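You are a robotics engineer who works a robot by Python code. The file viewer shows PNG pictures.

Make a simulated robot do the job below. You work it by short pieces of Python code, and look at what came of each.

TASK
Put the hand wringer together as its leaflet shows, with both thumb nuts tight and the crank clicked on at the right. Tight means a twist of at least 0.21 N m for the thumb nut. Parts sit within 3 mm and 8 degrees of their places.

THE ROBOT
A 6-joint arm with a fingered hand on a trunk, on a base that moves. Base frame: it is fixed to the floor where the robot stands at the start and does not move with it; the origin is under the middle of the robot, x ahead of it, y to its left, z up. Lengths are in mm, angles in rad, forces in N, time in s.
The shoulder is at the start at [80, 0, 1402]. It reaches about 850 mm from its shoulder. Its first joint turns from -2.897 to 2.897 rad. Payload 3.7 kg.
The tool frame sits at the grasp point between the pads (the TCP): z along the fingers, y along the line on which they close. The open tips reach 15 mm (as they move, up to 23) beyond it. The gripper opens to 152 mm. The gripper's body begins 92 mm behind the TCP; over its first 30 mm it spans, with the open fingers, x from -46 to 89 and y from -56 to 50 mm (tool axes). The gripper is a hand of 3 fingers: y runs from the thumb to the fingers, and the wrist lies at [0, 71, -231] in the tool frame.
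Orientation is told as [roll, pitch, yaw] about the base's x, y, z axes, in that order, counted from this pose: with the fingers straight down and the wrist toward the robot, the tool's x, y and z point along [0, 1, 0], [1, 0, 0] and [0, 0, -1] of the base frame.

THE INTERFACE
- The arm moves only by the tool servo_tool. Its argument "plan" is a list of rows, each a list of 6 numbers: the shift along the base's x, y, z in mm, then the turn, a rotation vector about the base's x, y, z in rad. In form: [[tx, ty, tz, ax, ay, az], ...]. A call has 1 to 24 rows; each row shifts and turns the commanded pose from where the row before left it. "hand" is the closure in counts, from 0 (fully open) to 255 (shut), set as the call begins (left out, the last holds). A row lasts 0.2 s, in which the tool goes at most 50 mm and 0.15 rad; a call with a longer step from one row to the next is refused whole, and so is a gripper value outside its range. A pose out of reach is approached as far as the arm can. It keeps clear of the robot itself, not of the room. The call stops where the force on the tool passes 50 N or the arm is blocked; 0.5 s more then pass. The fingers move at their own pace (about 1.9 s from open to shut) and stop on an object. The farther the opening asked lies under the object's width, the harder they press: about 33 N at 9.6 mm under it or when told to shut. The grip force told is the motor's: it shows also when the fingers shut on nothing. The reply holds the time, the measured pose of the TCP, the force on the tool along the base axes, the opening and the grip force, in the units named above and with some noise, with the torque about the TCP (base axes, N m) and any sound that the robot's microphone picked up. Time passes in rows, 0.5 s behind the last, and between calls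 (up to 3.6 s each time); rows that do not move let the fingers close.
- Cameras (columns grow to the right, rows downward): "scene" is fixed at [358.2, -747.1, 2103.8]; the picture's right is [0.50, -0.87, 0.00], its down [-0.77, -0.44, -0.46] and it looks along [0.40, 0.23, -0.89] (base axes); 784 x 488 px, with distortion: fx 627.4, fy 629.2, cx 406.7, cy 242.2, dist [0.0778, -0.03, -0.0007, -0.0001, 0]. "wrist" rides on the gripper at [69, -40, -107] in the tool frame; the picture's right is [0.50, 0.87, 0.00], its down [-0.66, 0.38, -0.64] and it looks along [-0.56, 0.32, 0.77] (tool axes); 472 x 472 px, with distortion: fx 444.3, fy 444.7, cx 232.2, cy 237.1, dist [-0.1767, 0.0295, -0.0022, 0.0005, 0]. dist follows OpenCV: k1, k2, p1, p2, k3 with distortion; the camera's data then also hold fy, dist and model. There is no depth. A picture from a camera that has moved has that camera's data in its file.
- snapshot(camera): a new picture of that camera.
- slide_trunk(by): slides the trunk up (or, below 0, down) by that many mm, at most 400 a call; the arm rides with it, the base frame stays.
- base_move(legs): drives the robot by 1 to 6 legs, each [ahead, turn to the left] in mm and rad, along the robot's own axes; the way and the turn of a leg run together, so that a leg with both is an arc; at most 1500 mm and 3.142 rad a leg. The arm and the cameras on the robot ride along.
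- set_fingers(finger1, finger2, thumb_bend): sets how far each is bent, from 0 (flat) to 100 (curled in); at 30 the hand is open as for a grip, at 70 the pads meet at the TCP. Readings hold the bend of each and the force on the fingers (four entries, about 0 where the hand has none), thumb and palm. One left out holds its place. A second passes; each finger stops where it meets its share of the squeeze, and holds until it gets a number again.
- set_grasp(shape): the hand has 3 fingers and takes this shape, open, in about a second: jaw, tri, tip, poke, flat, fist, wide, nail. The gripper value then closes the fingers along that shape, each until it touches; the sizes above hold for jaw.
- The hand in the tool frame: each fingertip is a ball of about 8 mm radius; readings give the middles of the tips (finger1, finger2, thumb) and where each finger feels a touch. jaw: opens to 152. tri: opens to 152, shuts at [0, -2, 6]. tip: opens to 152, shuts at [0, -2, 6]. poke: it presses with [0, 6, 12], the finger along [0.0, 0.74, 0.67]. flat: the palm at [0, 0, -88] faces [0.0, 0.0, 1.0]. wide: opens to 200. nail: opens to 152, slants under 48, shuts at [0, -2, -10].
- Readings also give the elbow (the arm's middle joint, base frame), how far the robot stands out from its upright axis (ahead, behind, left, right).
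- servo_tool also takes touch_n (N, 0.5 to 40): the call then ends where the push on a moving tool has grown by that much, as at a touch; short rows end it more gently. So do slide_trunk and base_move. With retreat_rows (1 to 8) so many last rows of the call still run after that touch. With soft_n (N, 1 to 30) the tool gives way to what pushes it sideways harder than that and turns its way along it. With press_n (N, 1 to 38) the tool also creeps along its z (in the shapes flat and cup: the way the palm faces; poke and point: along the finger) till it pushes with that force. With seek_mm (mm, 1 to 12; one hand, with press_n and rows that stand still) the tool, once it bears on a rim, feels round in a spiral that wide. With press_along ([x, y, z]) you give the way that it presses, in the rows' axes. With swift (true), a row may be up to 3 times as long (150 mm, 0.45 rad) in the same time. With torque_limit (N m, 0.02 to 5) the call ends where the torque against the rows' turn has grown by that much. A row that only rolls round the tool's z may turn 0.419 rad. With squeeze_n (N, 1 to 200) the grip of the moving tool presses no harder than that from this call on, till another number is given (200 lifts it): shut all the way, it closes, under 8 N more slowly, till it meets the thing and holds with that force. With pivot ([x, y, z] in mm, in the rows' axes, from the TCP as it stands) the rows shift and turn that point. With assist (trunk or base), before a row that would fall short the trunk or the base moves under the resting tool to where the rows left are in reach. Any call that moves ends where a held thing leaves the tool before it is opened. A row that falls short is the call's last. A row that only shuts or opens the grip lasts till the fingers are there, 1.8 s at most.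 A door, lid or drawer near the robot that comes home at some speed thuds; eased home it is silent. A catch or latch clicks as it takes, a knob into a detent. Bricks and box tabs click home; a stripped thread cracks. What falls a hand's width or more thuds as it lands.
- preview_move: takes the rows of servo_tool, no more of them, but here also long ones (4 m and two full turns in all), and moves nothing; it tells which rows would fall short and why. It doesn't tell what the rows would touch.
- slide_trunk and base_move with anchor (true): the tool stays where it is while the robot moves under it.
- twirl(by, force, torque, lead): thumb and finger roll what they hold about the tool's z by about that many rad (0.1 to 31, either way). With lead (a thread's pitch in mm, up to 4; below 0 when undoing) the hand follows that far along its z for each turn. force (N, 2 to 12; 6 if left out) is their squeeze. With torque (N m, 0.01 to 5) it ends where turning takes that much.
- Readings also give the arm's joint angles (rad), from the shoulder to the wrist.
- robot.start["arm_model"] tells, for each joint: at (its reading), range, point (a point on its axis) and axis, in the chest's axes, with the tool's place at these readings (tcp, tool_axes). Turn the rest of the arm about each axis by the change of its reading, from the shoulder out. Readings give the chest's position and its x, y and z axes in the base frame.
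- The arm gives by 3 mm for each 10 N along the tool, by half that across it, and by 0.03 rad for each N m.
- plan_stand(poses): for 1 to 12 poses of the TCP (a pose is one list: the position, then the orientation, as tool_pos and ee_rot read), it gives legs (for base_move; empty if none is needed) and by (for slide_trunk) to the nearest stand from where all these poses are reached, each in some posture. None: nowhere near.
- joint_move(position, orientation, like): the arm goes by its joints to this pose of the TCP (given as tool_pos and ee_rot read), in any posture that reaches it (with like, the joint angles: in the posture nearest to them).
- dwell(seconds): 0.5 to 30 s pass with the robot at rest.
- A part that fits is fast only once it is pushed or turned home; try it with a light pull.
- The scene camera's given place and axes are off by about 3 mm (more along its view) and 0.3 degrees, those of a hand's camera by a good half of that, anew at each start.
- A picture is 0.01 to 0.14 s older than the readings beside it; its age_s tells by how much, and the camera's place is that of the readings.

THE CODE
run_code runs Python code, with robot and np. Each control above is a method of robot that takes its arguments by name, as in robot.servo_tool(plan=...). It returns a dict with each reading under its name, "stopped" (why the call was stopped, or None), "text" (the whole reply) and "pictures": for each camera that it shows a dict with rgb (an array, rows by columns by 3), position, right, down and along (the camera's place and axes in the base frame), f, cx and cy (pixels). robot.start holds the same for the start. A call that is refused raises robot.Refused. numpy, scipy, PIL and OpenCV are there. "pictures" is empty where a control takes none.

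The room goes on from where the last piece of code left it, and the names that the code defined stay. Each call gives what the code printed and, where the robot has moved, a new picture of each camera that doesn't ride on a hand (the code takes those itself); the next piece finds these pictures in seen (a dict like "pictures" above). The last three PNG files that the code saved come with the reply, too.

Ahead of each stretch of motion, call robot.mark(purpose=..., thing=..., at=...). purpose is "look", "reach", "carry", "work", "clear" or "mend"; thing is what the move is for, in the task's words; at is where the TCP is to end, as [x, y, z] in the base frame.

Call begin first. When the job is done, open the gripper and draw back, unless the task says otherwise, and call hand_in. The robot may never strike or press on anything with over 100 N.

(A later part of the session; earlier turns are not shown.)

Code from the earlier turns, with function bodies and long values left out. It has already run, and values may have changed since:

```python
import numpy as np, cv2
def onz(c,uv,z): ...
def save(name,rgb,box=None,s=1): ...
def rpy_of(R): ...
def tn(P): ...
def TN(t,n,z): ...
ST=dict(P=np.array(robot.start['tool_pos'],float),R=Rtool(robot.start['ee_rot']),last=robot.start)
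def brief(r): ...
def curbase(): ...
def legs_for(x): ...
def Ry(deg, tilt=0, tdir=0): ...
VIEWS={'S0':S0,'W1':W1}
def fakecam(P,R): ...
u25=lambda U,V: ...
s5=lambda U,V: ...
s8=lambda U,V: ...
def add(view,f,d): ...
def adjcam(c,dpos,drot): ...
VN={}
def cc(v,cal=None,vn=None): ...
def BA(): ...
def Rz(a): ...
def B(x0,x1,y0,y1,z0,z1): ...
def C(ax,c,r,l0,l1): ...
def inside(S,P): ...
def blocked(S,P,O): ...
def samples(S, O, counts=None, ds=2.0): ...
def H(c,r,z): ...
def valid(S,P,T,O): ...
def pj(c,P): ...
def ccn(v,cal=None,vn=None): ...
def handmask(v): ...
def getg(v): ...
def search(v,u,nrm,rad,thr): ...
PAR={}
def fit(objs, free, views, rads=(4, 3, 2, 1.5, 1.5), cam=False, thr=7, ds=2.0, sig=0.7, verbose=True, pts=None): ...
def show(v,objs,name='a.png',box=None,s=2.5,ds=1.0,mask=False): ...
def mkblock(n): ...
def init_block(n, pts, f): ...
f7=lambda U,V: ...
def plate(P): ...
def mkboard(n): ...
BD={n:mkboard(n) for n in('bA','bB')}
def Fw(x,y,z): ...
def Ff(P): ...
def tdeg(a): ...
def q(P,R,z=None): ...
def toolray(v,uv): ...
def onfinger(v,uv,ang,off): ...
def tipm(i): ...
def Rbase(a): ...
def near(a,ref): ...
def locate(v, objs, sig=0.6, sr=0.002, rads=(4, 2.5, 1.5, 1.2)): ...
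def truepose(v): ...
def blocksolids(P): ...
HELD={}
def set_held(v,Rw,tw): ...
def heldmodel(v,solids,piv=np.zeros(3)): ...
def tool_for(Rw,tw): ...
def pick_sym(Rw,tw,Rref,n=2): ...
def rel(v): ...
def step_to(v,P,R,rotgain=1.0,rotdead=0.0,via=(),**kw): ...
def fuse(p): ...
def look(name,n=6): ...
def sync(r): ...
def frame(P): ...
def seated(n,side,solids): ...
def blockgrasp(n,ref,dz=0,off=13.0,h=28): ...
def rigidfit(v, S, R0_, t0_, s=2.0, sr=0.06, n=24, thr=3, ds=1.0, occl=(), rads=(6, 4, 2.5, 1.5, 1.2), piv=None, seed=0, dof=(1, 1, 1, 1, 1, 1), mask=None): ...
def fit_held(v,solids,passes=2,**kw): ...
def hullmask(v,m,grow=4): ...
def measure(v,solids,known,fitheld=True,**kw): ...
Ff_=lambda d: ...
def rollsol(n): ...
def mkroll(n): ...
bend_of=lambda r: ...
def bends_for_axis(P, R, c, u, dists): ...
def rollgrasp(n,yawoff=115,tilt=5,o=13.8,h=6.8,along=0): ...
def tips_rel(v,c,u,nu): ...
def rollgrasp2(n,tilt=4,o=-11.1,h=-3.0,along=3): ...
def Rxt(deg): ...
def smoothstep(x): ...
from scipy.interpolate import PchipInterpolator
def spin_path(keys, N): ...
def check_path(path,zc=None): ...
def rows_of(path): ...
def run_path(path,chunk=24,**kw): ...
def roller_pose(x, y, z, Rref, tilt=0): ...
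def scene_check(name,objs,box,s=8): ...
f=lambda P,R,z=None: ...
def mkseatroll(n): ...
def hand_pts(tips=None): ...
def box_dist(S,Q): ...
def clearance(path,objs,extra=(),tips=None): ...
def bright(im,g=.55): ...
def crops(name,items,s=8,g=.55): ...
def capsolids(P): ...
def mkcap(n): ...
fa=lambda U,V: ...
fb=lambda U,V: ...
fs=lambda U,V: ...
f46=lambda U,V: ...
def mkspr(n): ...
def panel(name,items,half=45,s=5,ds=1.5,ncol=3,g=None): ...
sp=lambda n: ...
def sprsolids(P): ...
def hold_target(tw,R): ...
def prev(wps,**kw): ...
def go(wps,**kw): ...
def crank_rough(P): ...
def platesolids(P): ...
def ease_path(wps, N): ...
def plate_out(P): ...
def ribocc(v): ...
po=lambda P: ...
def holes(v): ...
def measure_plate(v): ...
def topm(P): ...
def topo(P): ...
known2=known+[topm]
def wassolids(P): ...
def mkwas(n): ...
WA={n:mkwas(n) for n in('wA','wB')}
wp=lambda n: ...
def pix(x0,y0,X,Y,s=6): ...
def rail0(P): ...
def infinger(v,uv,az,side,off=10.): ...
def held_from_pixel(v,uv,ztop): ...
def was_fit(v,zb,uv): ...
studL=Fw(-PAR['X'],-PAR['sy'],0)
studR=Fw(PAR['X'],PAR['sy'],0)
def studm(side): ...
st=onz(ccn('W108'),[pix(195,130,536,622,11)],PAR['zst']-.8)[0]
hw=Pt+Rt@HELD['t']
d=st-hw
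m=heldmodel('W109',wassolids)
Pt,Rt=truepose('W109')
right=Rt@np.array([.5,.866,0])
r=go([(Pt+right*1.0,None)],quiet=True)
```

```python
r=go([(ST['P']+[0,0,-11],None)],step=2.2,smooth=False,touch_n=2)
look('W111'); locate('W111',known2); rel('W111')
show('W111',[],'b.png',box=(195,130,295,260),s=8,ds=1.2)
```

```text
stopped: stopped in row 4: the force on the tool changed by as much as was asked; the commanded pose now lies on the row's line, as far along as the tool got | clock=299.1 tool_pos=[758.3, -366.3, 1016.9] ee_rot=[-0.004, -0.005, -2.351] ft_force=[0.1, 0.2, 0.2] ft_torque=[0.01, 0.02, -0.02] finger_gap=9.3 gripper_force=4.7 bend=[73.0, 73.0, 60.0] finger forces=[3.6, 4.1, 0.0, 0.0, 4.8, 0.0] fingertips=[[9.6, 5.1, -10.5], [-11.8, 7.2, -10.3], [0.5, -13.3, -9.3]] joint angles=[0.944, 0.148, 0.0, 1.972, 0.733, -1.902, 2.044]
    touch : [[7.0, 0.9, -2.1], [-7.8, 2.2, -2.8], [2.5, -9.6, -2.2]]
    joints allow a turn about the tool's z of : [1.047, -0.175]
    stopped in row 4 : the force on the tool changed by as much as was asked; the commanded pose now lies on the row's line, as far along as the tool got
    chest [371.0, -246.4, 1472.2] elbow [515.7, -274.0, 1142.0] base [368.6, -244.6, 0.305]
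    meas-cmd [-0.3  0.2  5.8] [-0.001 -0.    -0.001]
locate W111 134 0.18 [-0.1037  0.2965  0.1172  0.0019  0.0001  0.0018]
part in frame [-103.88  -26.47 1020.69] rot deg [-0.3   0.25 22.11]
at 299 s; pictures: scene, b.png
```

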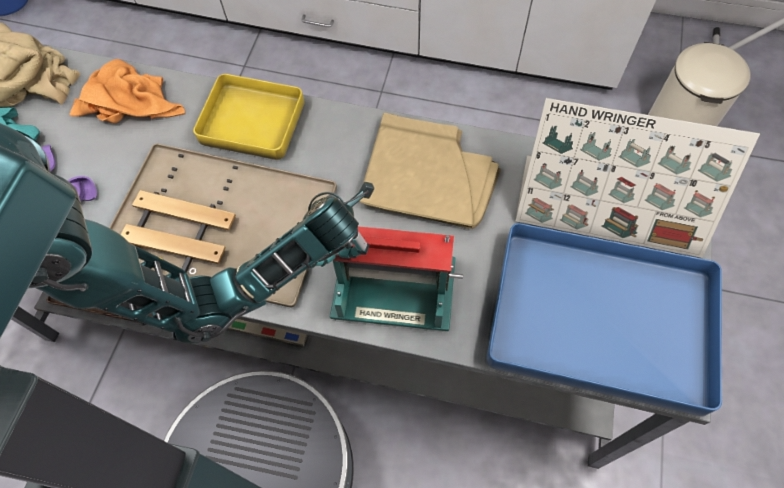

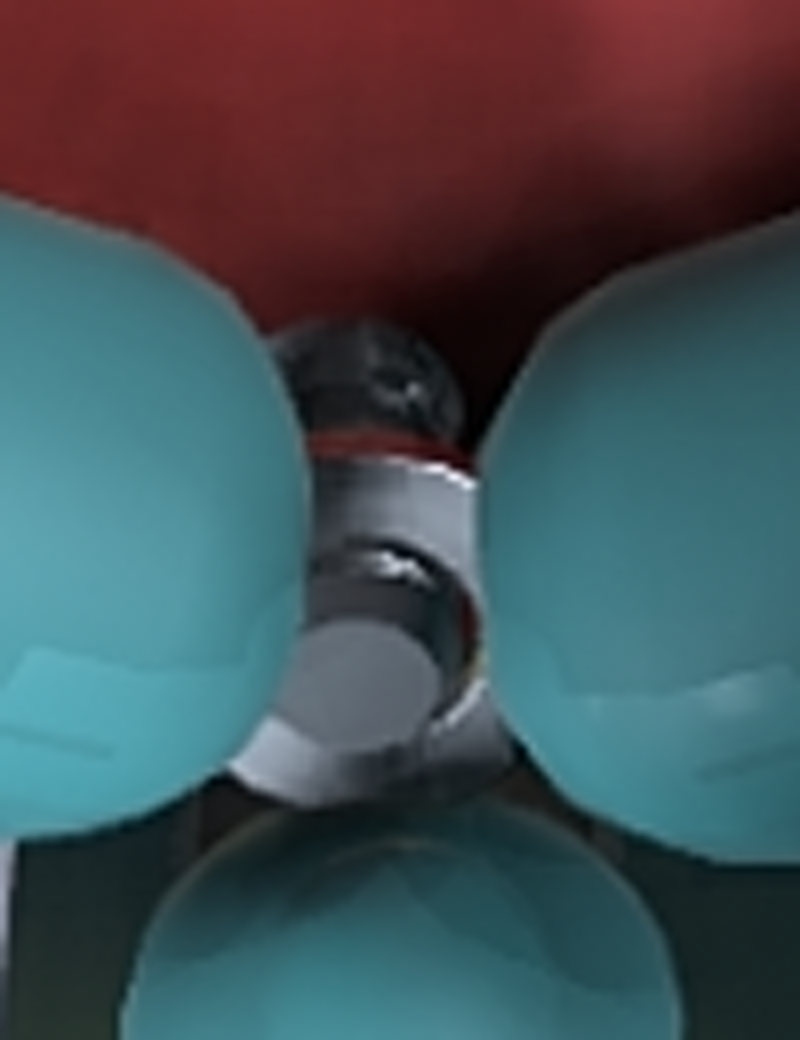

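```python
robot.mark(purpose='clear',thing='first washer',at=[float(x) for x in ST['P']+[0,0,25]])
r=robot.servo_tool(plan=[[0]*6]*2,hand=211); ST['last']=r; brief(r)
PAR.update(wLx=studL[0],wLy=studL[1],wLz=1007.85,wRx=studR[0],wRy=studR[1],wRz=1007.85)
WA['wL']=mkwas('wL'); WA['wR']=mkwas('wR')
look('W112'); locate('W112',known2)
show('W112',[WA['wL'],studm(-1)],'b.png',box=(170,130,320,260),s=7,ds=2)
```

```text
stopped: None | clock=300.5 tool_pos=[758.2, -366.5, 1017.1] ee_rot=[-0.004, -0.005, -2.351] ft_force=[-0.7, -0.4, 0.2] ft_torque=[-0.01, 0.0, -0.03] finger_gap=25.9 gripper_force=0.1 bend=[69.0, 69.0, 55.0] finger forces=[0.0, 0.1, 0.0, 0.0, 0.0, 0.1] fingertips=[[19.6, 11.0, -10.6], [-19.0, 10.7, -10.4], [-0.3, -22.1, -10.3]] joint angles=[0.946, 0.148, 0.0, 1.972, 0.733, -1.904, 2.042]
    mean force : [-0.03, -0.1, -0.09]
    joints allow a turn about the tool's z of : [1.047, -0.175]
    chest [370.8, -246.4, 1472.3] elbow [515.7, -274.0, 1142.0] base [368.6, -244.6, 0.305]
locate W112 139 0.21 [0.004  0.2485 0.2449 0.0023 0.0006 0.0023]
at 301 s; pictures: scene, b.png
```

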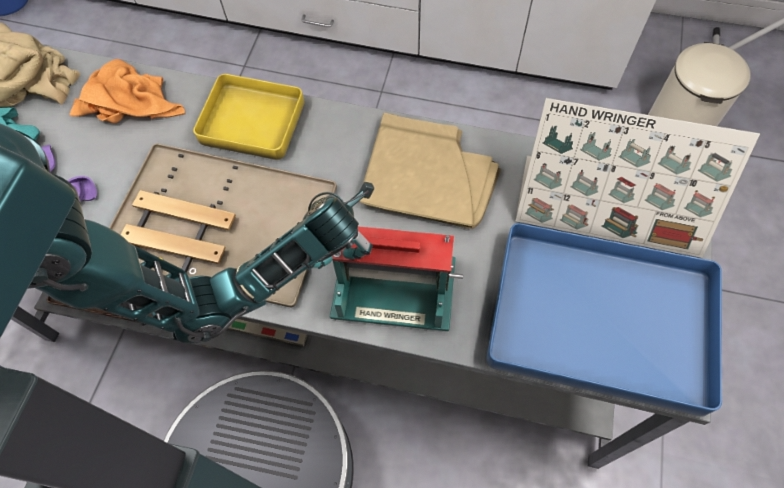

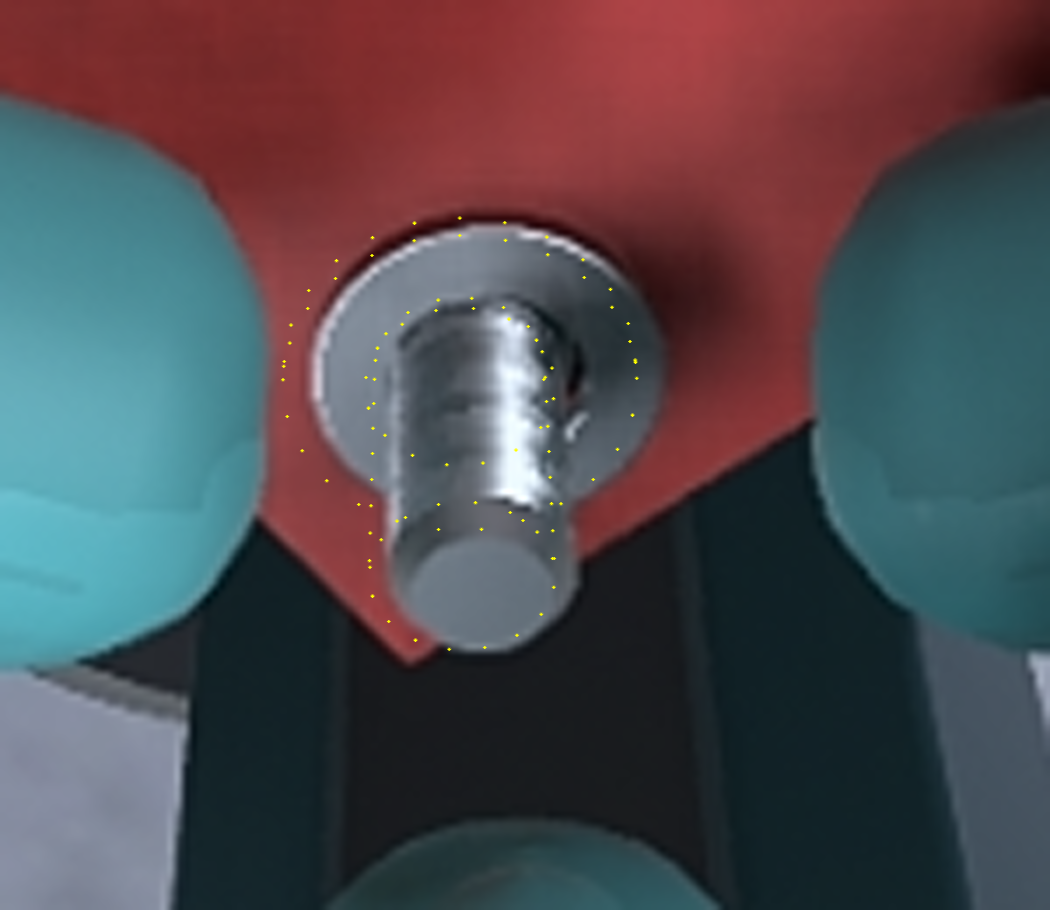

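```python
c=ccn('W66'); print('rail2 top',[tn(x) for x in onz(c,[u25(383,978),u25(388,995),u25(1078,922),u25(1080,937)],819.4)])
a=onz(c,[u25(383,978),u25(388,995),u25(1078,922),u25(1080,937)],819.4); e0=a[:2].mean(0); e1=a[2:].mean(0); d=e1-e0; ang=np.arctan2(d[1],d[0])
PAR.update(r2x=e0[0],r2y=e0[1],r2a=ang,r2w=3.8,r2z=819.4)
def rail2(P): return [B(0,190,-P['r2w'],P['r2w'],P['zt'],P['r2z'])],Rz(P['r2a']),np.array([P['r2x'],P['r2y'],0])
fit([(rail2,None),(BD['bB'],None),(BD['bA'],None)],dict(r2x=2,r2y=2,r2a=.02,r2w=.5,r2z=.5),['W46','W47','W66','W67','W79','W60'],ds=1.5)
wA=np.array([PAR['wAx'],PAR['wAy'],0]); print('washer from rail2 axis',Rz(PAR['r2a']).T@(wA-[PAR['r2x'],PAR['r2y'],0]))
c=ccn('W101'); rimp=onz(c,[u25(20,332),u25(300,327),u25(600,328),u25(900,333)],816); print([tn(x) for x in rimp])
d=rimp[-1]-rimp[0]; ra=np.arctan2(d[1],d[0])
def rim(P): return [B(-400,200,-5,0,803,816)],Rz(ra),np.array([rimp[2][0],rimp[2][1],0])
S,Rm,tm=BD['bB'](PAR); print('board corner',[tn(tm+Rm@np.array([118.3,s*21,0])) for s in(-1,1)])
obs=[m(PAR) for m in (rail2,rim,rail0,BD['bB'],BD['bA'])]
def dist(Q): return np.min([box_dist([s for s in S if s[0]=='b'],(Q-t)@Rm) for S,Rm,t in obs],0)
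def nailclear(t,n,yaw,rt=20.,zs=806.8):
    P=TN(t,n,zs+9.); pts=[]
    for a in (yaw+60,yaw-60,yaw+180):
        u=TN(-np.sin(np.radians(a)),np.cos(np.radians(a)),0)-TN(0,0,0)
        pts+=[P+u*(rt+21.5*s)+[0,0,10.5*s] for s in np.linspace(0,1,6)]+[P+u*(rt+21.5+20*s)+[0,0,10.5+26*s] for s in (.33,.66,1)]
    return dist(np.array(pts)).min()-9.3
for n in (590,595,600,610,620,630,640,650):
    print(n,' '.join('%d:%4.1f(%d)'%((t,)+max((nailclear(t,n,y),y) for y in range(-180,-60,5))) for t in (229,250,265,280,295,310,325,340)))
show('W47',[rail2,WA['wA'],BD['bB']],'a.png',s=2.4,ds=2)
```

```text
rail2 top [array([205., 576., 819.]), array([214., 575., 819.]), array([211., 762., 819.]), array([219., 763., 819.])]
n 2626 median|r| 0.15 r2x=611.3(0.1) r2y=-28.9(0.1) r2a=0.2779(0.0007) r2w=4.6(0.0) r2z=818.6(0.0)
washer from rail2 axis [ 20.80822539 -16.68570358   0.        ]
[array([241., 568., 816.]), array([304., 566., 816.]), array([367., 564., 816.]), array([429., 563., 816.])]
board corner [array([284., 620., 827.]), array([285., 662., 827.])]
590 229:-9.3(-65) 250:-7.4(-110) 265:-6.9(-95) 280:-4.7(-80) 295:-0.1(-180) 310: 0.2(-180) 325: 0.4(-180) 340: 0.1(-180)
595 229:-9.3(-65) 250:-5.3(-120) 265:-5.2(-105) 280:-2.8(-85) 295:-0.5(-75) 310:-0.3(-75) 325:-4.4(-180) 340:-4.7(-180)
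600 229:-9.3(-65) 250:-8.4(-120) 265:-5.6(-115) 280:-1.6(-90) 295:-1.5(-90) 310:-1.5(-95) 325:-2.4(-105) 340:-2.3(-105)
610 229:-9.3(-65) 250:-9.3(-65) 265:-8.7(-105) 280:-2.0(-95) 295:-5.0(-175) 310:-2.6(-165) 325:-6.4(-180) 340:-6.2(-180)
620 229:-9.3(-65) 250:-9.3(-65) 265:-9.3(-65) 280:-5.0(-80) 295: 0.8(-180) 310: 2.9(-170) 325: 0.8(-180) 340: 0.7(-180)
630 229:-9.3(-65) 250:-9.3(-65) 265:-9.3(-65) 280:-9.1(-70) 295:-4.9(-170) 310: 3.6(-160) 325: 6.0(-175) 340: 7.5(-180)
640 229:-9.3(-65) 250:-9.3(-65) 265:-7.8(-150) 280:-7.8(-150) 295:-7.8(-145) 310: 1.9(-150) 325: 7.3(-160) 340:10.9(-175)
650 229:-9.3(-65) 250:-9.3(-65) 265:-9.3(-65) 280:-9.3(-65) 295:-5.5(-130) 310: 2.7(-140) 325:11.1(-150) 340:14.8(-165)
at 301 s; pictures: a.png
```

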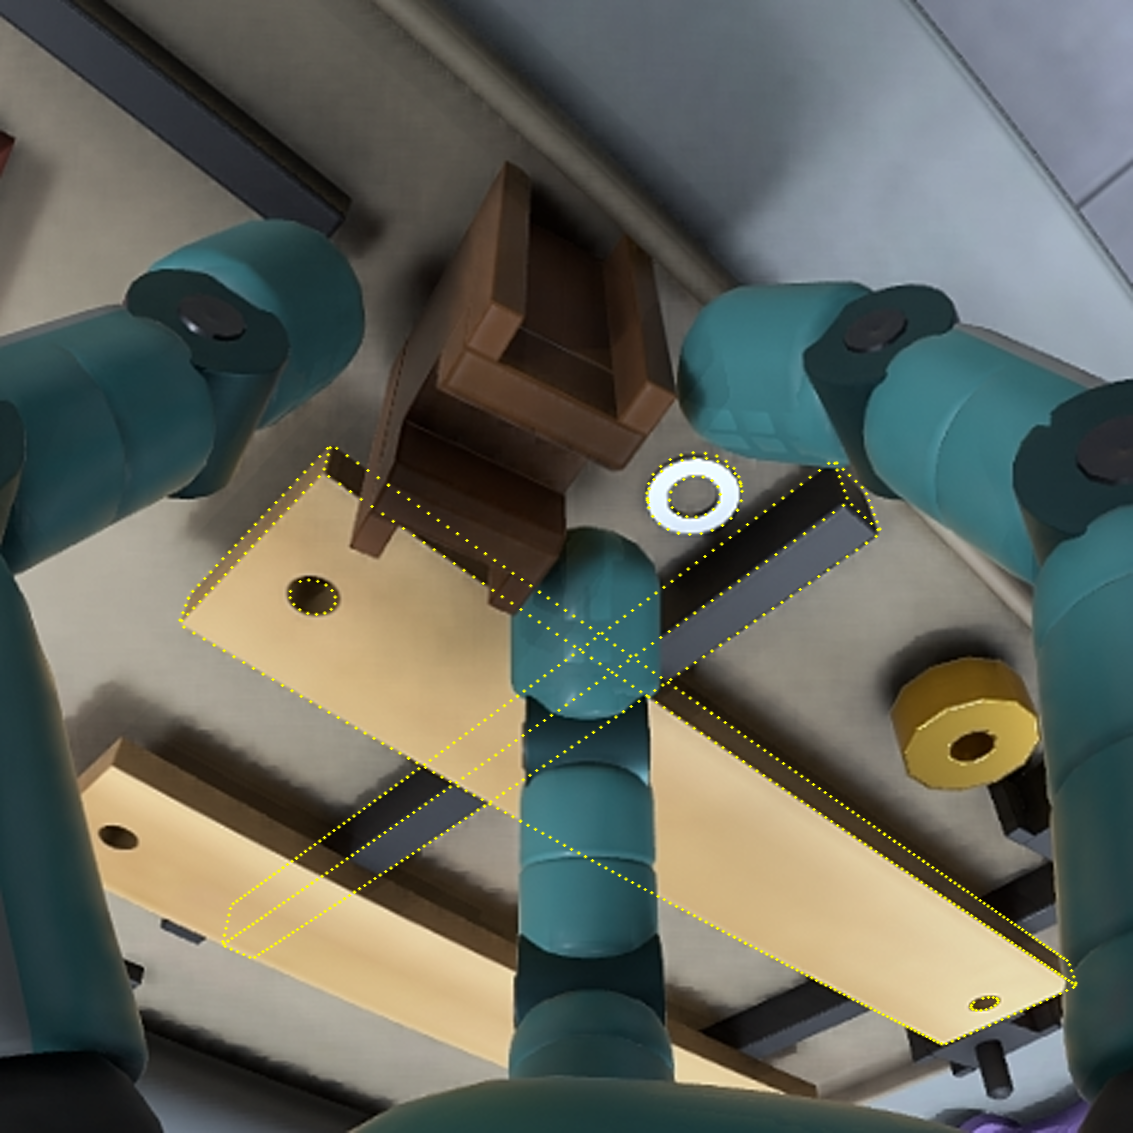

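```python
ST['P'],ST['R']=truepose('W112'); P0=ST['P']; b,zc=curbase()
def Rtilt(y,th): return Ry(y)@Rxt(th)
print((Rtilt(-90,15)@[0,0,1]).round(2),(Rtilt(-90,15)@[0,.74,.67]).round(2))
for y in (-90,-105,-120,-135):
    R=Rtilt(y,15); print(y,q(wA+[0,0,820],R)[:70],'|',q(wA+[0,0,885],R)[:50],'|',q(TN(330,642,880),R)[:50])
```

```text
[-0.08  0.25 -0.97] [ 0.16 -0.52 -0.84]
-90 m0.56 D506 q=[ 0.05 -0.12  0.    1.42  0.97 -1.45  1.32] elbow [ 346.  | m0.41 D449 q=[ 0.05 -0.18  0.    1.72  0.96 -1.59  | m0.16 D492 q=[ 0.38  0.03  0.    1.5   0.91 -1.85 
-105 m0.79 D491 q=[ 0.03 -0.22  0.    1.5   1.01 -1.22  1.46] elbow [ 345.  | m0.65 D433 q=[ 0.03 -0.27  0.    1.81  0.95 -1.36  | m0.34 D473 q=[ 0.41 -0.07  0.    1.6   0.95 -1.67 
-120 m0.85 D479 q=[-0.04 -0.3   0.    1.57  1.03 -0.94  1.63] elbow [ 349.  | m0.70 D419 q=[-0.04 -0.36  0.    1.87  0.9  -1.08  | m0.55 D455 q=[ 0.41 -0.17  0.    1.7   0.96 -1.45 
-135 m0.79 D471 q=[-0.18 -0.37  0.    1.61  0.95 -0.6   1.91] elbow [ 363.  | m0.65 D410 q=[-0.18 -0.43  0.    1.91  0.74 -0.76  | m0.79 D439 q=[ 0.37 -0.26  0.    1.78  0.93 -1.2
at 301 s; pictures: none, as the robot has not moved
```

```python
Rp=Rtilt(-105,15); PK=np.array([0,1.,6.6])
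w=[(P0+[0,0,20],None),(TN(530,612,1036),Ry(-151)),(TN(420,612,990),Ry(-137)),(TN(290,602,925),Rtilt(-115,9)),(wA+[0,0,868]-Rp@PK,Rp)]
path=ease_path(w,16); check_path(path); clearance(path,[frame,topm,BD['bB']])
t=robot.preview_move(plan=rows_of(path+[(wA+[0,0,816]-Rp@PK,Rp),(TN(330,642,816)-Rp@PK,Rp)]))['text']; print(t)
if t.startswith('every'):
    robot.mark(purpose='reach',thing='second washer',at=[float(x) for x in wA+[0,0,817]-Rp@PK])
    r=run_path(path)
    r=robot.set_grasp(shape='poke'); ST['last']=r; brief(r)
    look('W113'); save('a.png',VIEWS['W113']['rgb'],None,2.5)
```

```text
['0.07/392/2.1', '0.04/385/2.1', '0.06/366/2.1', '0.08/346/2.2', '0.12/340/2.2', '0.18/341/2.1', '0.23/344/2.1', '0.29/348/2.1', '0.34/354/2.0', '0.40/363/2.0', '0.45/374/1.9', '0.51/389/1.8', '0.58/408/1.8', '0.63/425/1.7', '0.66/437/1.7', '0.67/442/1.6'] max step 37.2 0.089
clear 12(13) 20(13) 14(5) 23(6) 43(6) 61(7) 81(7) 106(7) 133(7) 134(13) 116(13) 99(5) 77(5) 61(6) 50(6) 45(6)
every row is in reach
fingertips at the last pose, as now bent (base frame): [[729.0, -135.0, 829.0], [691.0, -136.0, 829.0], [708.0, -104.0, 837.0]]
  row 24 err [-1.2 -1.3 -2.5] F [-0.1, 0.3, -0.7] fingers [0.0, 0.1, 0.0, 0.1, 0.0, 0.1] None
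stopped: None | clock=305.8 tool_pos=[633.7, -40.7, 872.2] ee_rot=[0.0, 0.267, -1.532] ft_force=[-1.0, -0.9, 0.0] ft_torque=[0.0, -0.01, -0.03] finger_gap=0.0 gripper_force=0.1 bend=[78.0, 78.0, 92.0] finger forces=[0.1, 0.1, 0.0, 0.0, 0.0, 0.0] fingertips=[[15.8, 9.2, -31.8], [-16.0, 9.3, -31.2], [0.9, 4.9, 5.3]] joint angles=[0.042, -0.271, 0.0, 1.751, 0.97, -1.332, 1.625]
    chest [370.7, -246.3, 1472.3] elbow [390.1, -237.7, 1133.8] base [368.6, -244.6, 0.305]
at 306 s; pictures: scene, a.png
```

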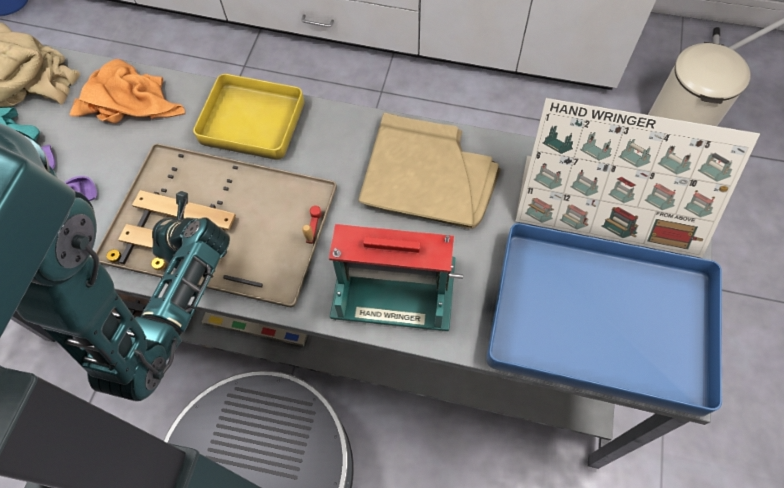

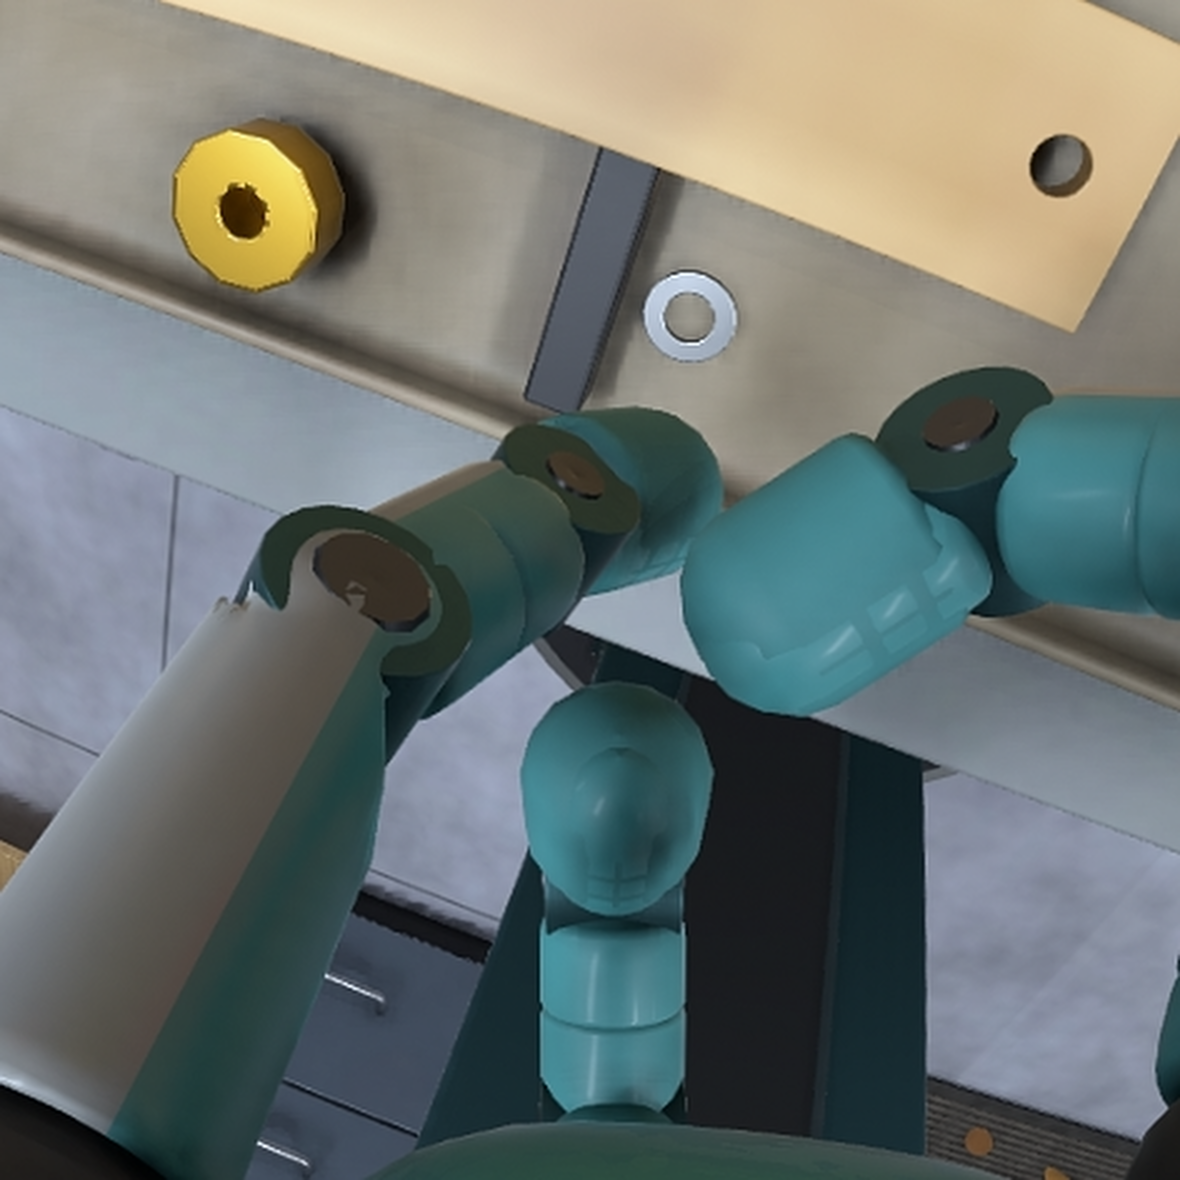

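```python
objs=[rail2,WA['wA'],BD['bB']]
Pt,Rt=locate('W113',objs); pA=onz(ccn('W113'),[u25(690,317)],808.3)[0]; print(pA-wA)
print('joint',infinger('W113',u25(573,472),-90,-1,10),'mid',infinger('W113',u25(372,580),-90,-1,10))
tipT=np.array([0.3,5.6,5.4]); jT=np.array([0,-10.5,-13.]); mT=np.array([0,-33,-38.])
def pokeclear(B_,R):
    pts=[tipT+(jT-tipT)*s for s in np.linspace(0,1,6)]+[jT+(mT-jT)*s for s in(.33,.66,1)]+[np.array([sx*r*.866,r*.5,z]) for sx in(-1,1) for r,z in((18,-31),(30,-28),(42,-26))]
    return dist(B_+(np.array(pts)-tipT)@R.T).min()-10
drag=[(231.5,595),(250,596),(275,598),(287,604),(296,611),(308,622),(332,643)]
print([round(pokeclear(TN(t,n,817.),Rp),1) for t,n in drag])
B0=TN(231.5,595,0); B0=wA+(TN(2.5,0,0)-TN(0,0,0))
r=step_to('W113',B0+[0,0,826]-Rp@tipT,Rp,rotdead=.012,step=12,touch_n=2)
look('W114'); Pt,Rt=locate('W114',objs); print('ball-washer',tn(Pt+Rt@VIEWS['W114']['tips'][2])-tn(wA),(Pt+Rt@VIEWS['W114']['tips'][2]-B0).round(1))
show('W114',objs,'a.png',s=2.5,ds=2)
```

```text
locate W113 296 0.24 [ 0.1805  0.8893  0.9845  0.0023  0.0005 -0.0021]
[  0.21177322  -0.32649929 808.3       ]
joint (np.float64(10.5), np.float64(-15.3)) mid (np.float64(28.4), np.float64(-43.4))
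[np.float64(3.0), np.float64(6.6), np.float64(10.8), np.float64(4.5), np.float64(-0.0), np.float64(7.7), np.float64(19.7)]
stopped: None | clock=307.7 tool_pos=[635.1, -36.7, 833.4] ee_rot=[0.0, 0.267, -1.532] ft_force=[-0.5, 0.3, 0.4] ft_torque=[0.03, 0.0, 0.03] finger_gap=0.0 gripper_force=0.0 bend=[78.0, 78.0, 89.0] finger forces=[0.0, 0.1, 0.0, 0.0, 0.0, 0.0] fingertips=[[17.0, 10.0, -33.8], [-17.4, 10.1, -34.2], [0.0, -0.2, 5.9]] joint angles=[0.023, -0.232, 0.0, 1.564, 1.005, -1.236, 1.508]
    joints allow a turn about the tool's z of : [0.873, -5.061]
    chest [370.9, -246.3, 1472.3] elbow [402.7, -235.2, 1134.5] base [368.6, -244.6, 0.305]
    meas-cmd [-1.1  0.9  0.7] [-0.003  0.     0.003]
locate W114 179 0.2 [-0.5558  0.8097  1.0508  0.0002  0.0005 -0.0013]
ball-washer [ -5.   1. 829.] [ -1.2   7.3 829.4]
at 308 s; pictures: scene, a.png
```

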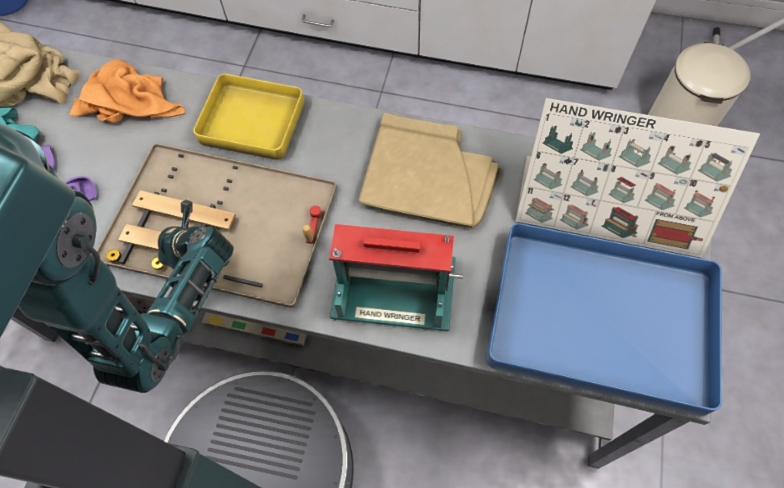

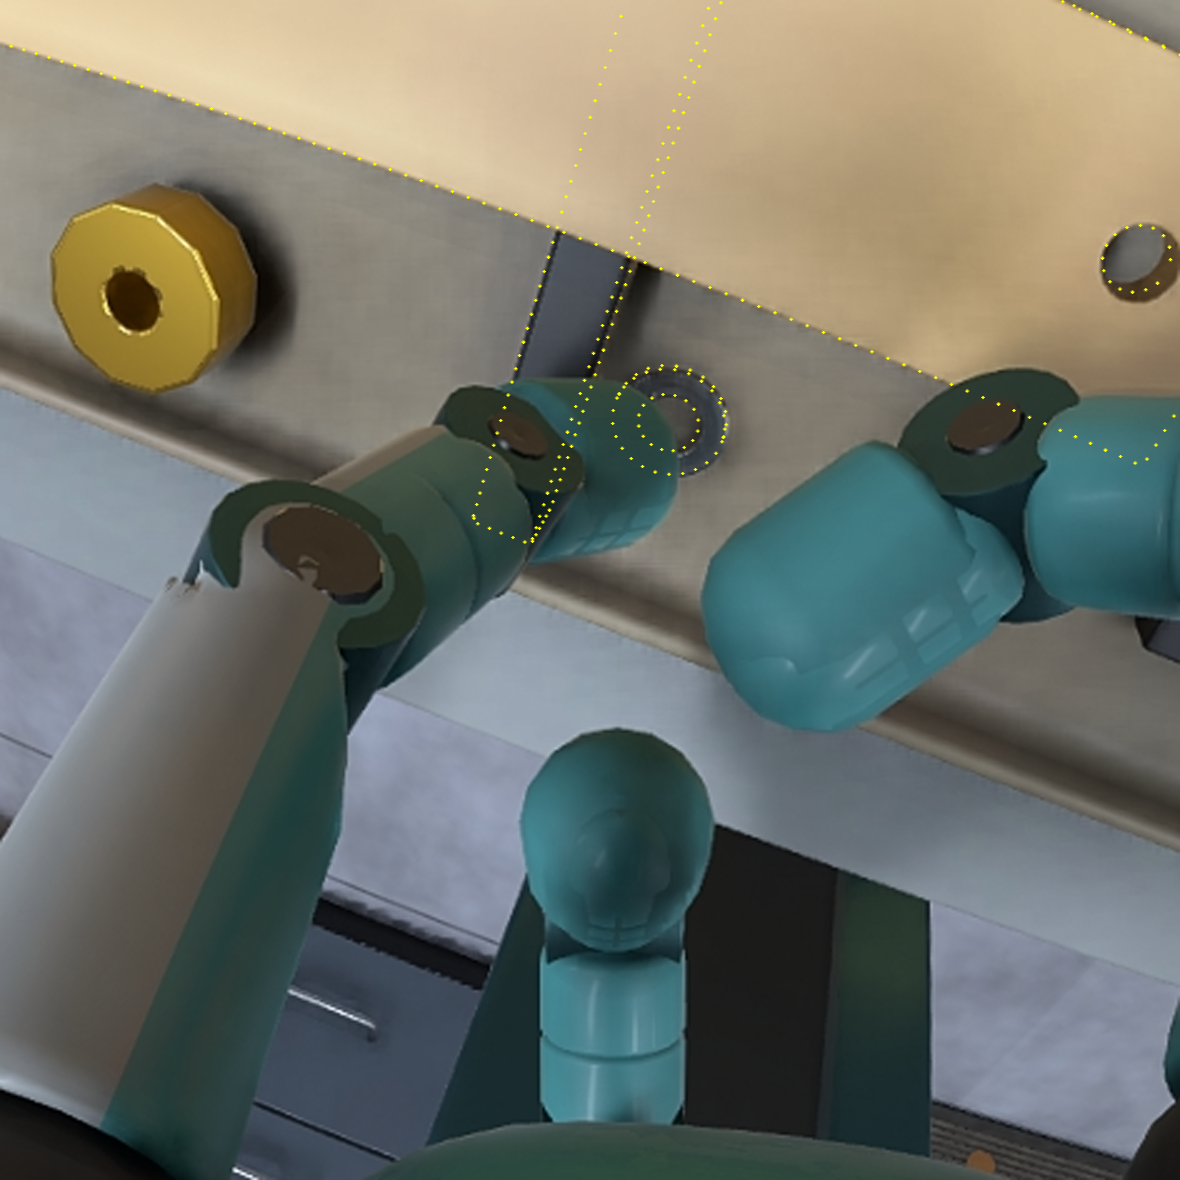

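```python
print('joint',infinger('W114',u25(520,432),-90,-1,10),'mid',infinger('W114',u25(322,550),-90,-1,10))
tipT=np.array([0.,0.,5.9]); jT=np.array([0,-16.5,-13.]); mT=np.array([0,-34,-42.])
fit([(rail0,None)],dict(r0x=2,r0y=2,r0l=2),['W101','W73','W40'],ds=1.)
obs=[m(PAR) for m in (rail2,rim,rail0,BD['bB'],BD['bA'])]
for t in (231.5,270,280,285,290,295,300,305,310): print(t,max((round(pokeclear(TN(t,n,817.5),Rp),1),n) for n in range(592,630)),end='; ')
r=step_to('W114',B0+[0,0,814]-Rp@tipT,Rp,rotdead=.02,via=[(B0+[0,0,824]-Rp@tipT,None)],step=3,smooth=False,touch_n=2)
look('W115'); Pt,Rt=locate('W115',[rail2,BD['bB']]); print('ball',(Pt+Rt@VIEWS['W115']['tips'][2]-B0).round(1))
show('W115',objs,'a.png',box=(150,80,370,280),s=5,ds=2)
```

```text
joint (np.float64(16.8), np.float64(-12.6)) mid (np.float64(32.8), np.float64(-42.4))
n 646 median|r| 0.37 r0x=670.0(0.0) r0y=-152.1(0.1) r0l=44.6(0.1)
231.5 (np.float64(3.4), 593); 270 (np.float64(15.8), 593); 280 (np.float64(12.3), 596); 285 (np.float64(7.5), 601); 290 (np.float64(4.0), 604); 295 (np.float64(2.1), 607); 300 (np.float64(2.9), 611); 305 (np.float64(5.9), 614); 310 (np.float64(9.9), 620); stopped: stopped in row 7: the force on the tool changed by as much as was asked; the commanded pose now lies on the row's line, as far along as the tool got | clock=309.8 tool_pos=[636.7, -43.9, 821.8] ee_rot=[0.0, 0.269, -1.532] ft_force=[-0.1, 0.5, 0.4] ft_torque=[-0.02, -0.04, 0.0] finger_gap=0.0 gripper_force=0.1 bend=[78.0, 78.0, 89.0] finger forces=[0.0, 0.0, 0.0, 0.0, 0.7, 0.1] fingertips=[[17.0, 10.0, -33.8], [-17.4, 10.1, -34.2], [0.0, -0.2, 5.9]] joint angles=[0.059, -0.218, 0.0, 1.504, 1.018, -1.239, 1.447]
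    touch : [None, None, [4.1, 1.1, 15.9]]
    joints allow a turn about the tool's z of : [0.873, -4.887]
    stopped in row 7 : the force on the tool changed by as much as was asked; the commanded pose now lies on the row's line, as far along as the tool got
    chest [370.8, -246.3, 1472.2] elbow [409.3, -232.7, 1133.1] base [368.6, -244.6, 0.305]
    meas-cmd [-0.  -0.8  2.1] [ 0.002 -0.001  0.001]
locate W115 104 0.16 [-0.0646  0.0813  1.1217 -0.0006  0.0004 -0.0007]
ball [  1.3  -1.1 817.4]
at 310 s; pictures: scene, a.png
```

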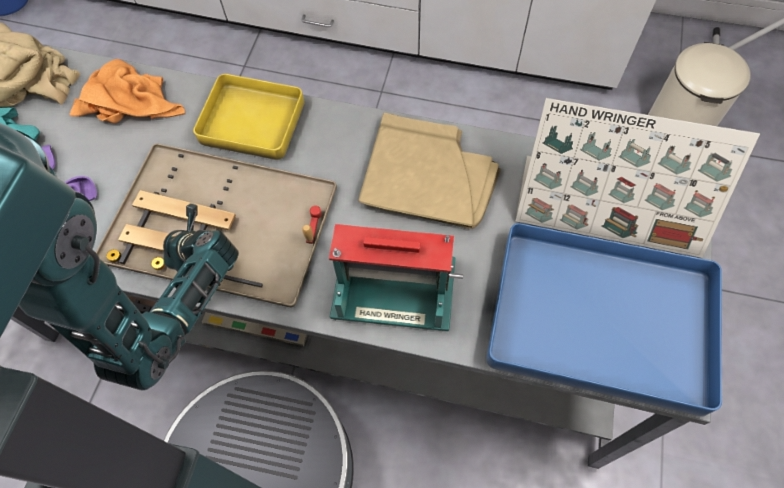

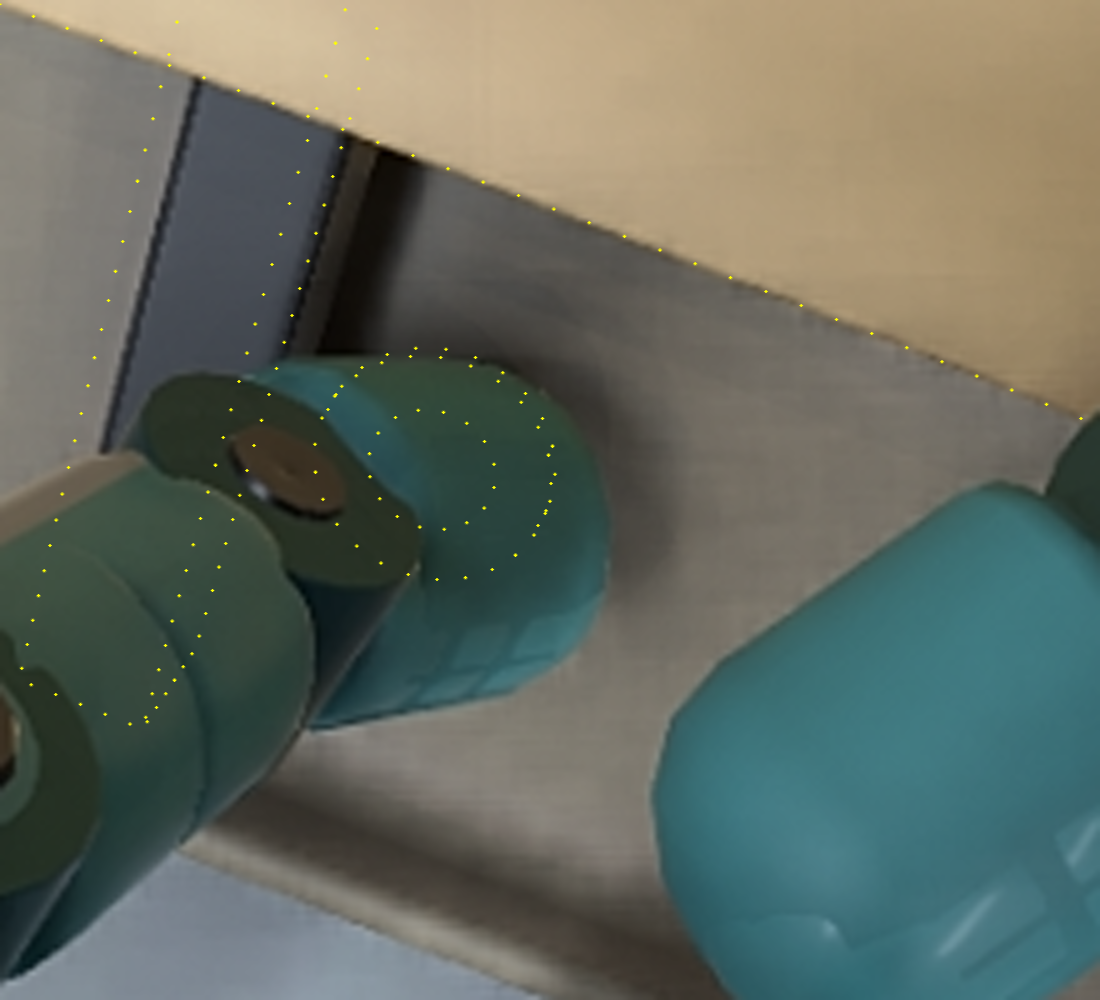

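```python
VN['W115']=VN['W115']+np.r_[(TN(-2.2,0,0)-TN(0,0,0)),0,0,0]
Pt,Rt=locate('W115',[rail2,BD['bB']],sig=1.5); ST['P'],ST['R']=Pt,Rt
def tnf(P): 
    e=TN(1,0,0)-TN(0,0,0); g=TN(0,1,0)-TN(0,0,0); return np.array([(P-TN(0,0,0))@e,(P-TN(0,0,0))@g,P[2]]).round(1)
ball=Pt+Rt@tipT; print(tnf(ball))
def drag_rows(pts,start,step=8):
    Ps=np.array([start]+[TN(t,n,start[2]) for t,n in pts]); s=np.r_[0,np.cumsum(np.linalg.norm(np.diff(Ps,axis=0),axis=1))]; N=int(np.ceil(s[-1]/step))
    U=PchipInterpolator(s,Ps)(np.linspace(0,s[-1],N+1)); return [[*map(float,d.round(4)),0,0,0] for d in np.diff(U,axis=0)]
robot.mark(purpose='work',thing='second washer',at=[float(x) for x in TN(332,643,822)])
rows=[[0]*6]*2+drag_rows([(255,595.5),(277,597)],ball)
r=robot.servo_tool(plan=rows,press_n=2.5,press_along=[0,0,-1]); sync(r); brief(r)
look('W116'); Pt,Rt=locate('W116',[rail2,BD['bB'],rail0],sig=1.2,rads=(8,5,2.5,1.5,1.2)); print('ball',tnf(Pt+Rt@VIEWS['W116']['tips'][2]))
show('W116',objs+[rail0],'a.png',s=2.5,ds=2)
```

```text
locate W115 140 0.17 [-0.5899  2.1694  1.4797 -0.0002  0.0004 -0.0017]
[230.5 595.7 817.7]
stopped: None | clock=311.9 tool_pos=[651.8, -88.3, 822.9] ee_rot=[-0.001, 0.271, -1.533] ft_force=[-0.7, 0.8, 3.9] ft_torque=[0.02, -0.04, -0.01] finger_gap=0.0 gripper_force=0.1 bend=[78.0, 78.0, 90.0] finger forces=[0.0, 0.0, 0.0, 0.0, 3.4, 0.0] fingertips=[[17.0, 10.0, -33.8], [-17.4, 10.1, -34.2], [0.0, -0.2, 5.9]] joint angles=[0.284, -0.194, 0.0, 1.482, 0.984, -1.424, 1.328]
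    touch : [None, None, [4.3, 0.7, 15.7]]
    joints allow a turn about the tool's z of : [1.047, -4.712]
    chest [370.6, -246.4, 1472.3] elbow [416.3, -220.2, 1131.4] base [368.6, -244.6, 0.305]
locate W116 207 0.22 [-1.1951  1.8811  0.1605 -0.0008  0.0002 -0.0006]
ball [277.4 596.1 817.1]
at 312 s; pictures: scene, a.png
```

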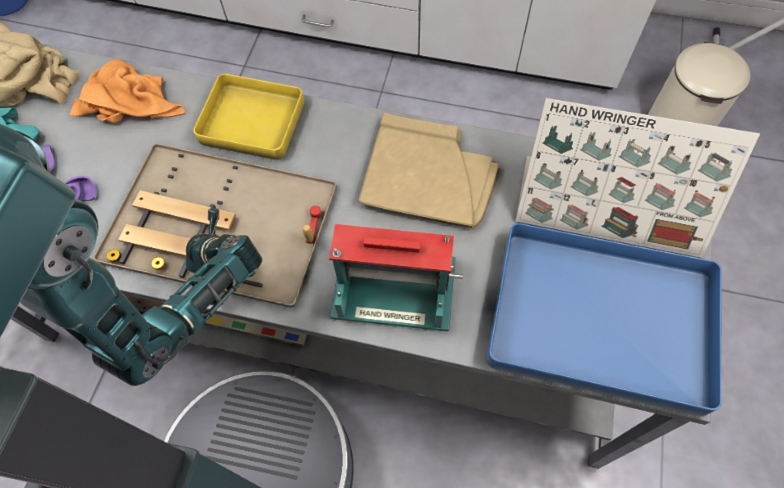

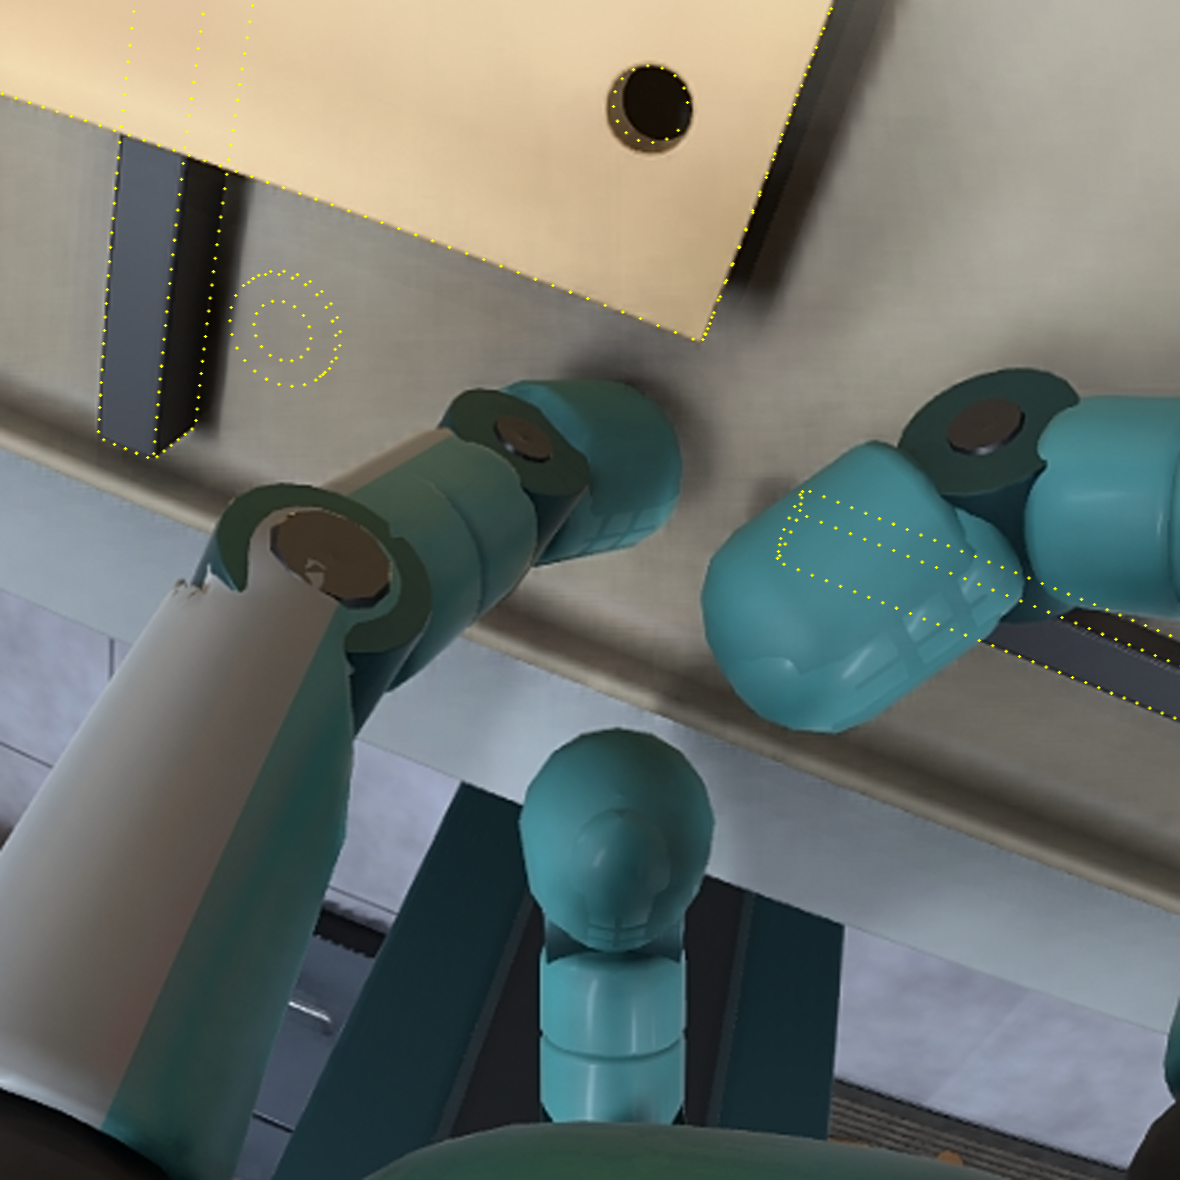

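```python
ball=Pt+Rt@tipT
rows=drag_rows([(285,600.5),(295,607.5),(305,615.5),(315,626),(331,643)],ball,step=6.5)
r=robot.servo_tool(plan=rows,press_n=2.5,press_along=[0,0,-1]); sync(r); brief(r)
```

```text
stopped: None | clock=314.9 tool_pos=[712.6, -125.0, 821.1] ee_rot=[-0.001, 0.269, -1.533] ft_force=[-0.7, 1.0, 4.1] ft_torque=[0.01, 0.0, -0.04] finger_gap=0.0 gripper_force=0.0 bend=[78.0, 78.0, 90.0] finger forces=[0.1, 0.0, 0.0, 0.0, 4.1, 0.0] fingertips=[[17.0, 10.0, -33.8], [-17.4, 10.1, -34.2], [0.0, -0.2, 5.9]] joint angles=[0.424, -0.007, 0.0, 1.288, 0.951, -1.531, 1.246]
    touch : [None, None, [-0.2, 1.4, 16.2]]
    joints allow a turn about the tool's z of : [1.396, -4.712]
    chest [370.4, -246.3, 1472.3] elbow [480.2, -226.8, 1131.6] base [368.6, -244.6, 0.305]
at 315 s; pictures: scene
```

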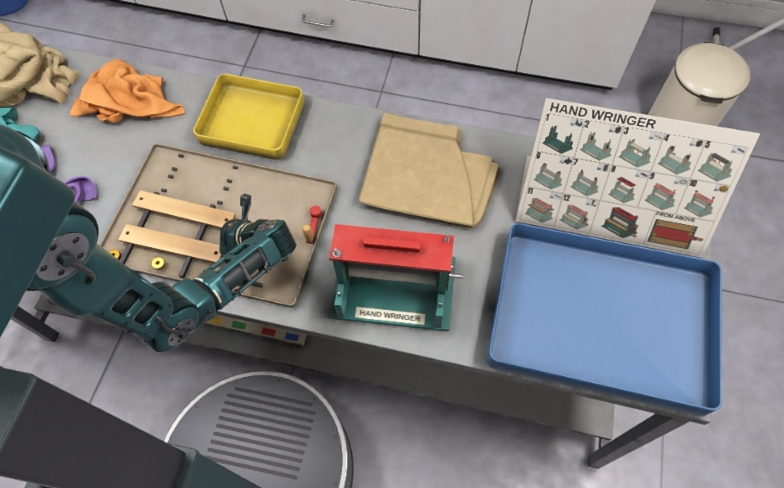

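```python
look('W117'); Pt,Rt=locate('W117',[BD['bB'],BD['bA'],rail0],sig=1.2,rads=(8,5,2.5,1.5,1.2)); print('ball',tnf(Pt+Rt@VIEWS['W117']['tips'][2]))
show('W117',[BD['bB'],rail0],'a.png',s=2.5,ds=2)
```

```text
locate W117 144 0.18 [ 0.1467  1.0975 -0.2161  0.0021  0.      0.001 ]
ball [330.9 643.9 815.6]
at 315 s; pictures: a.png
```

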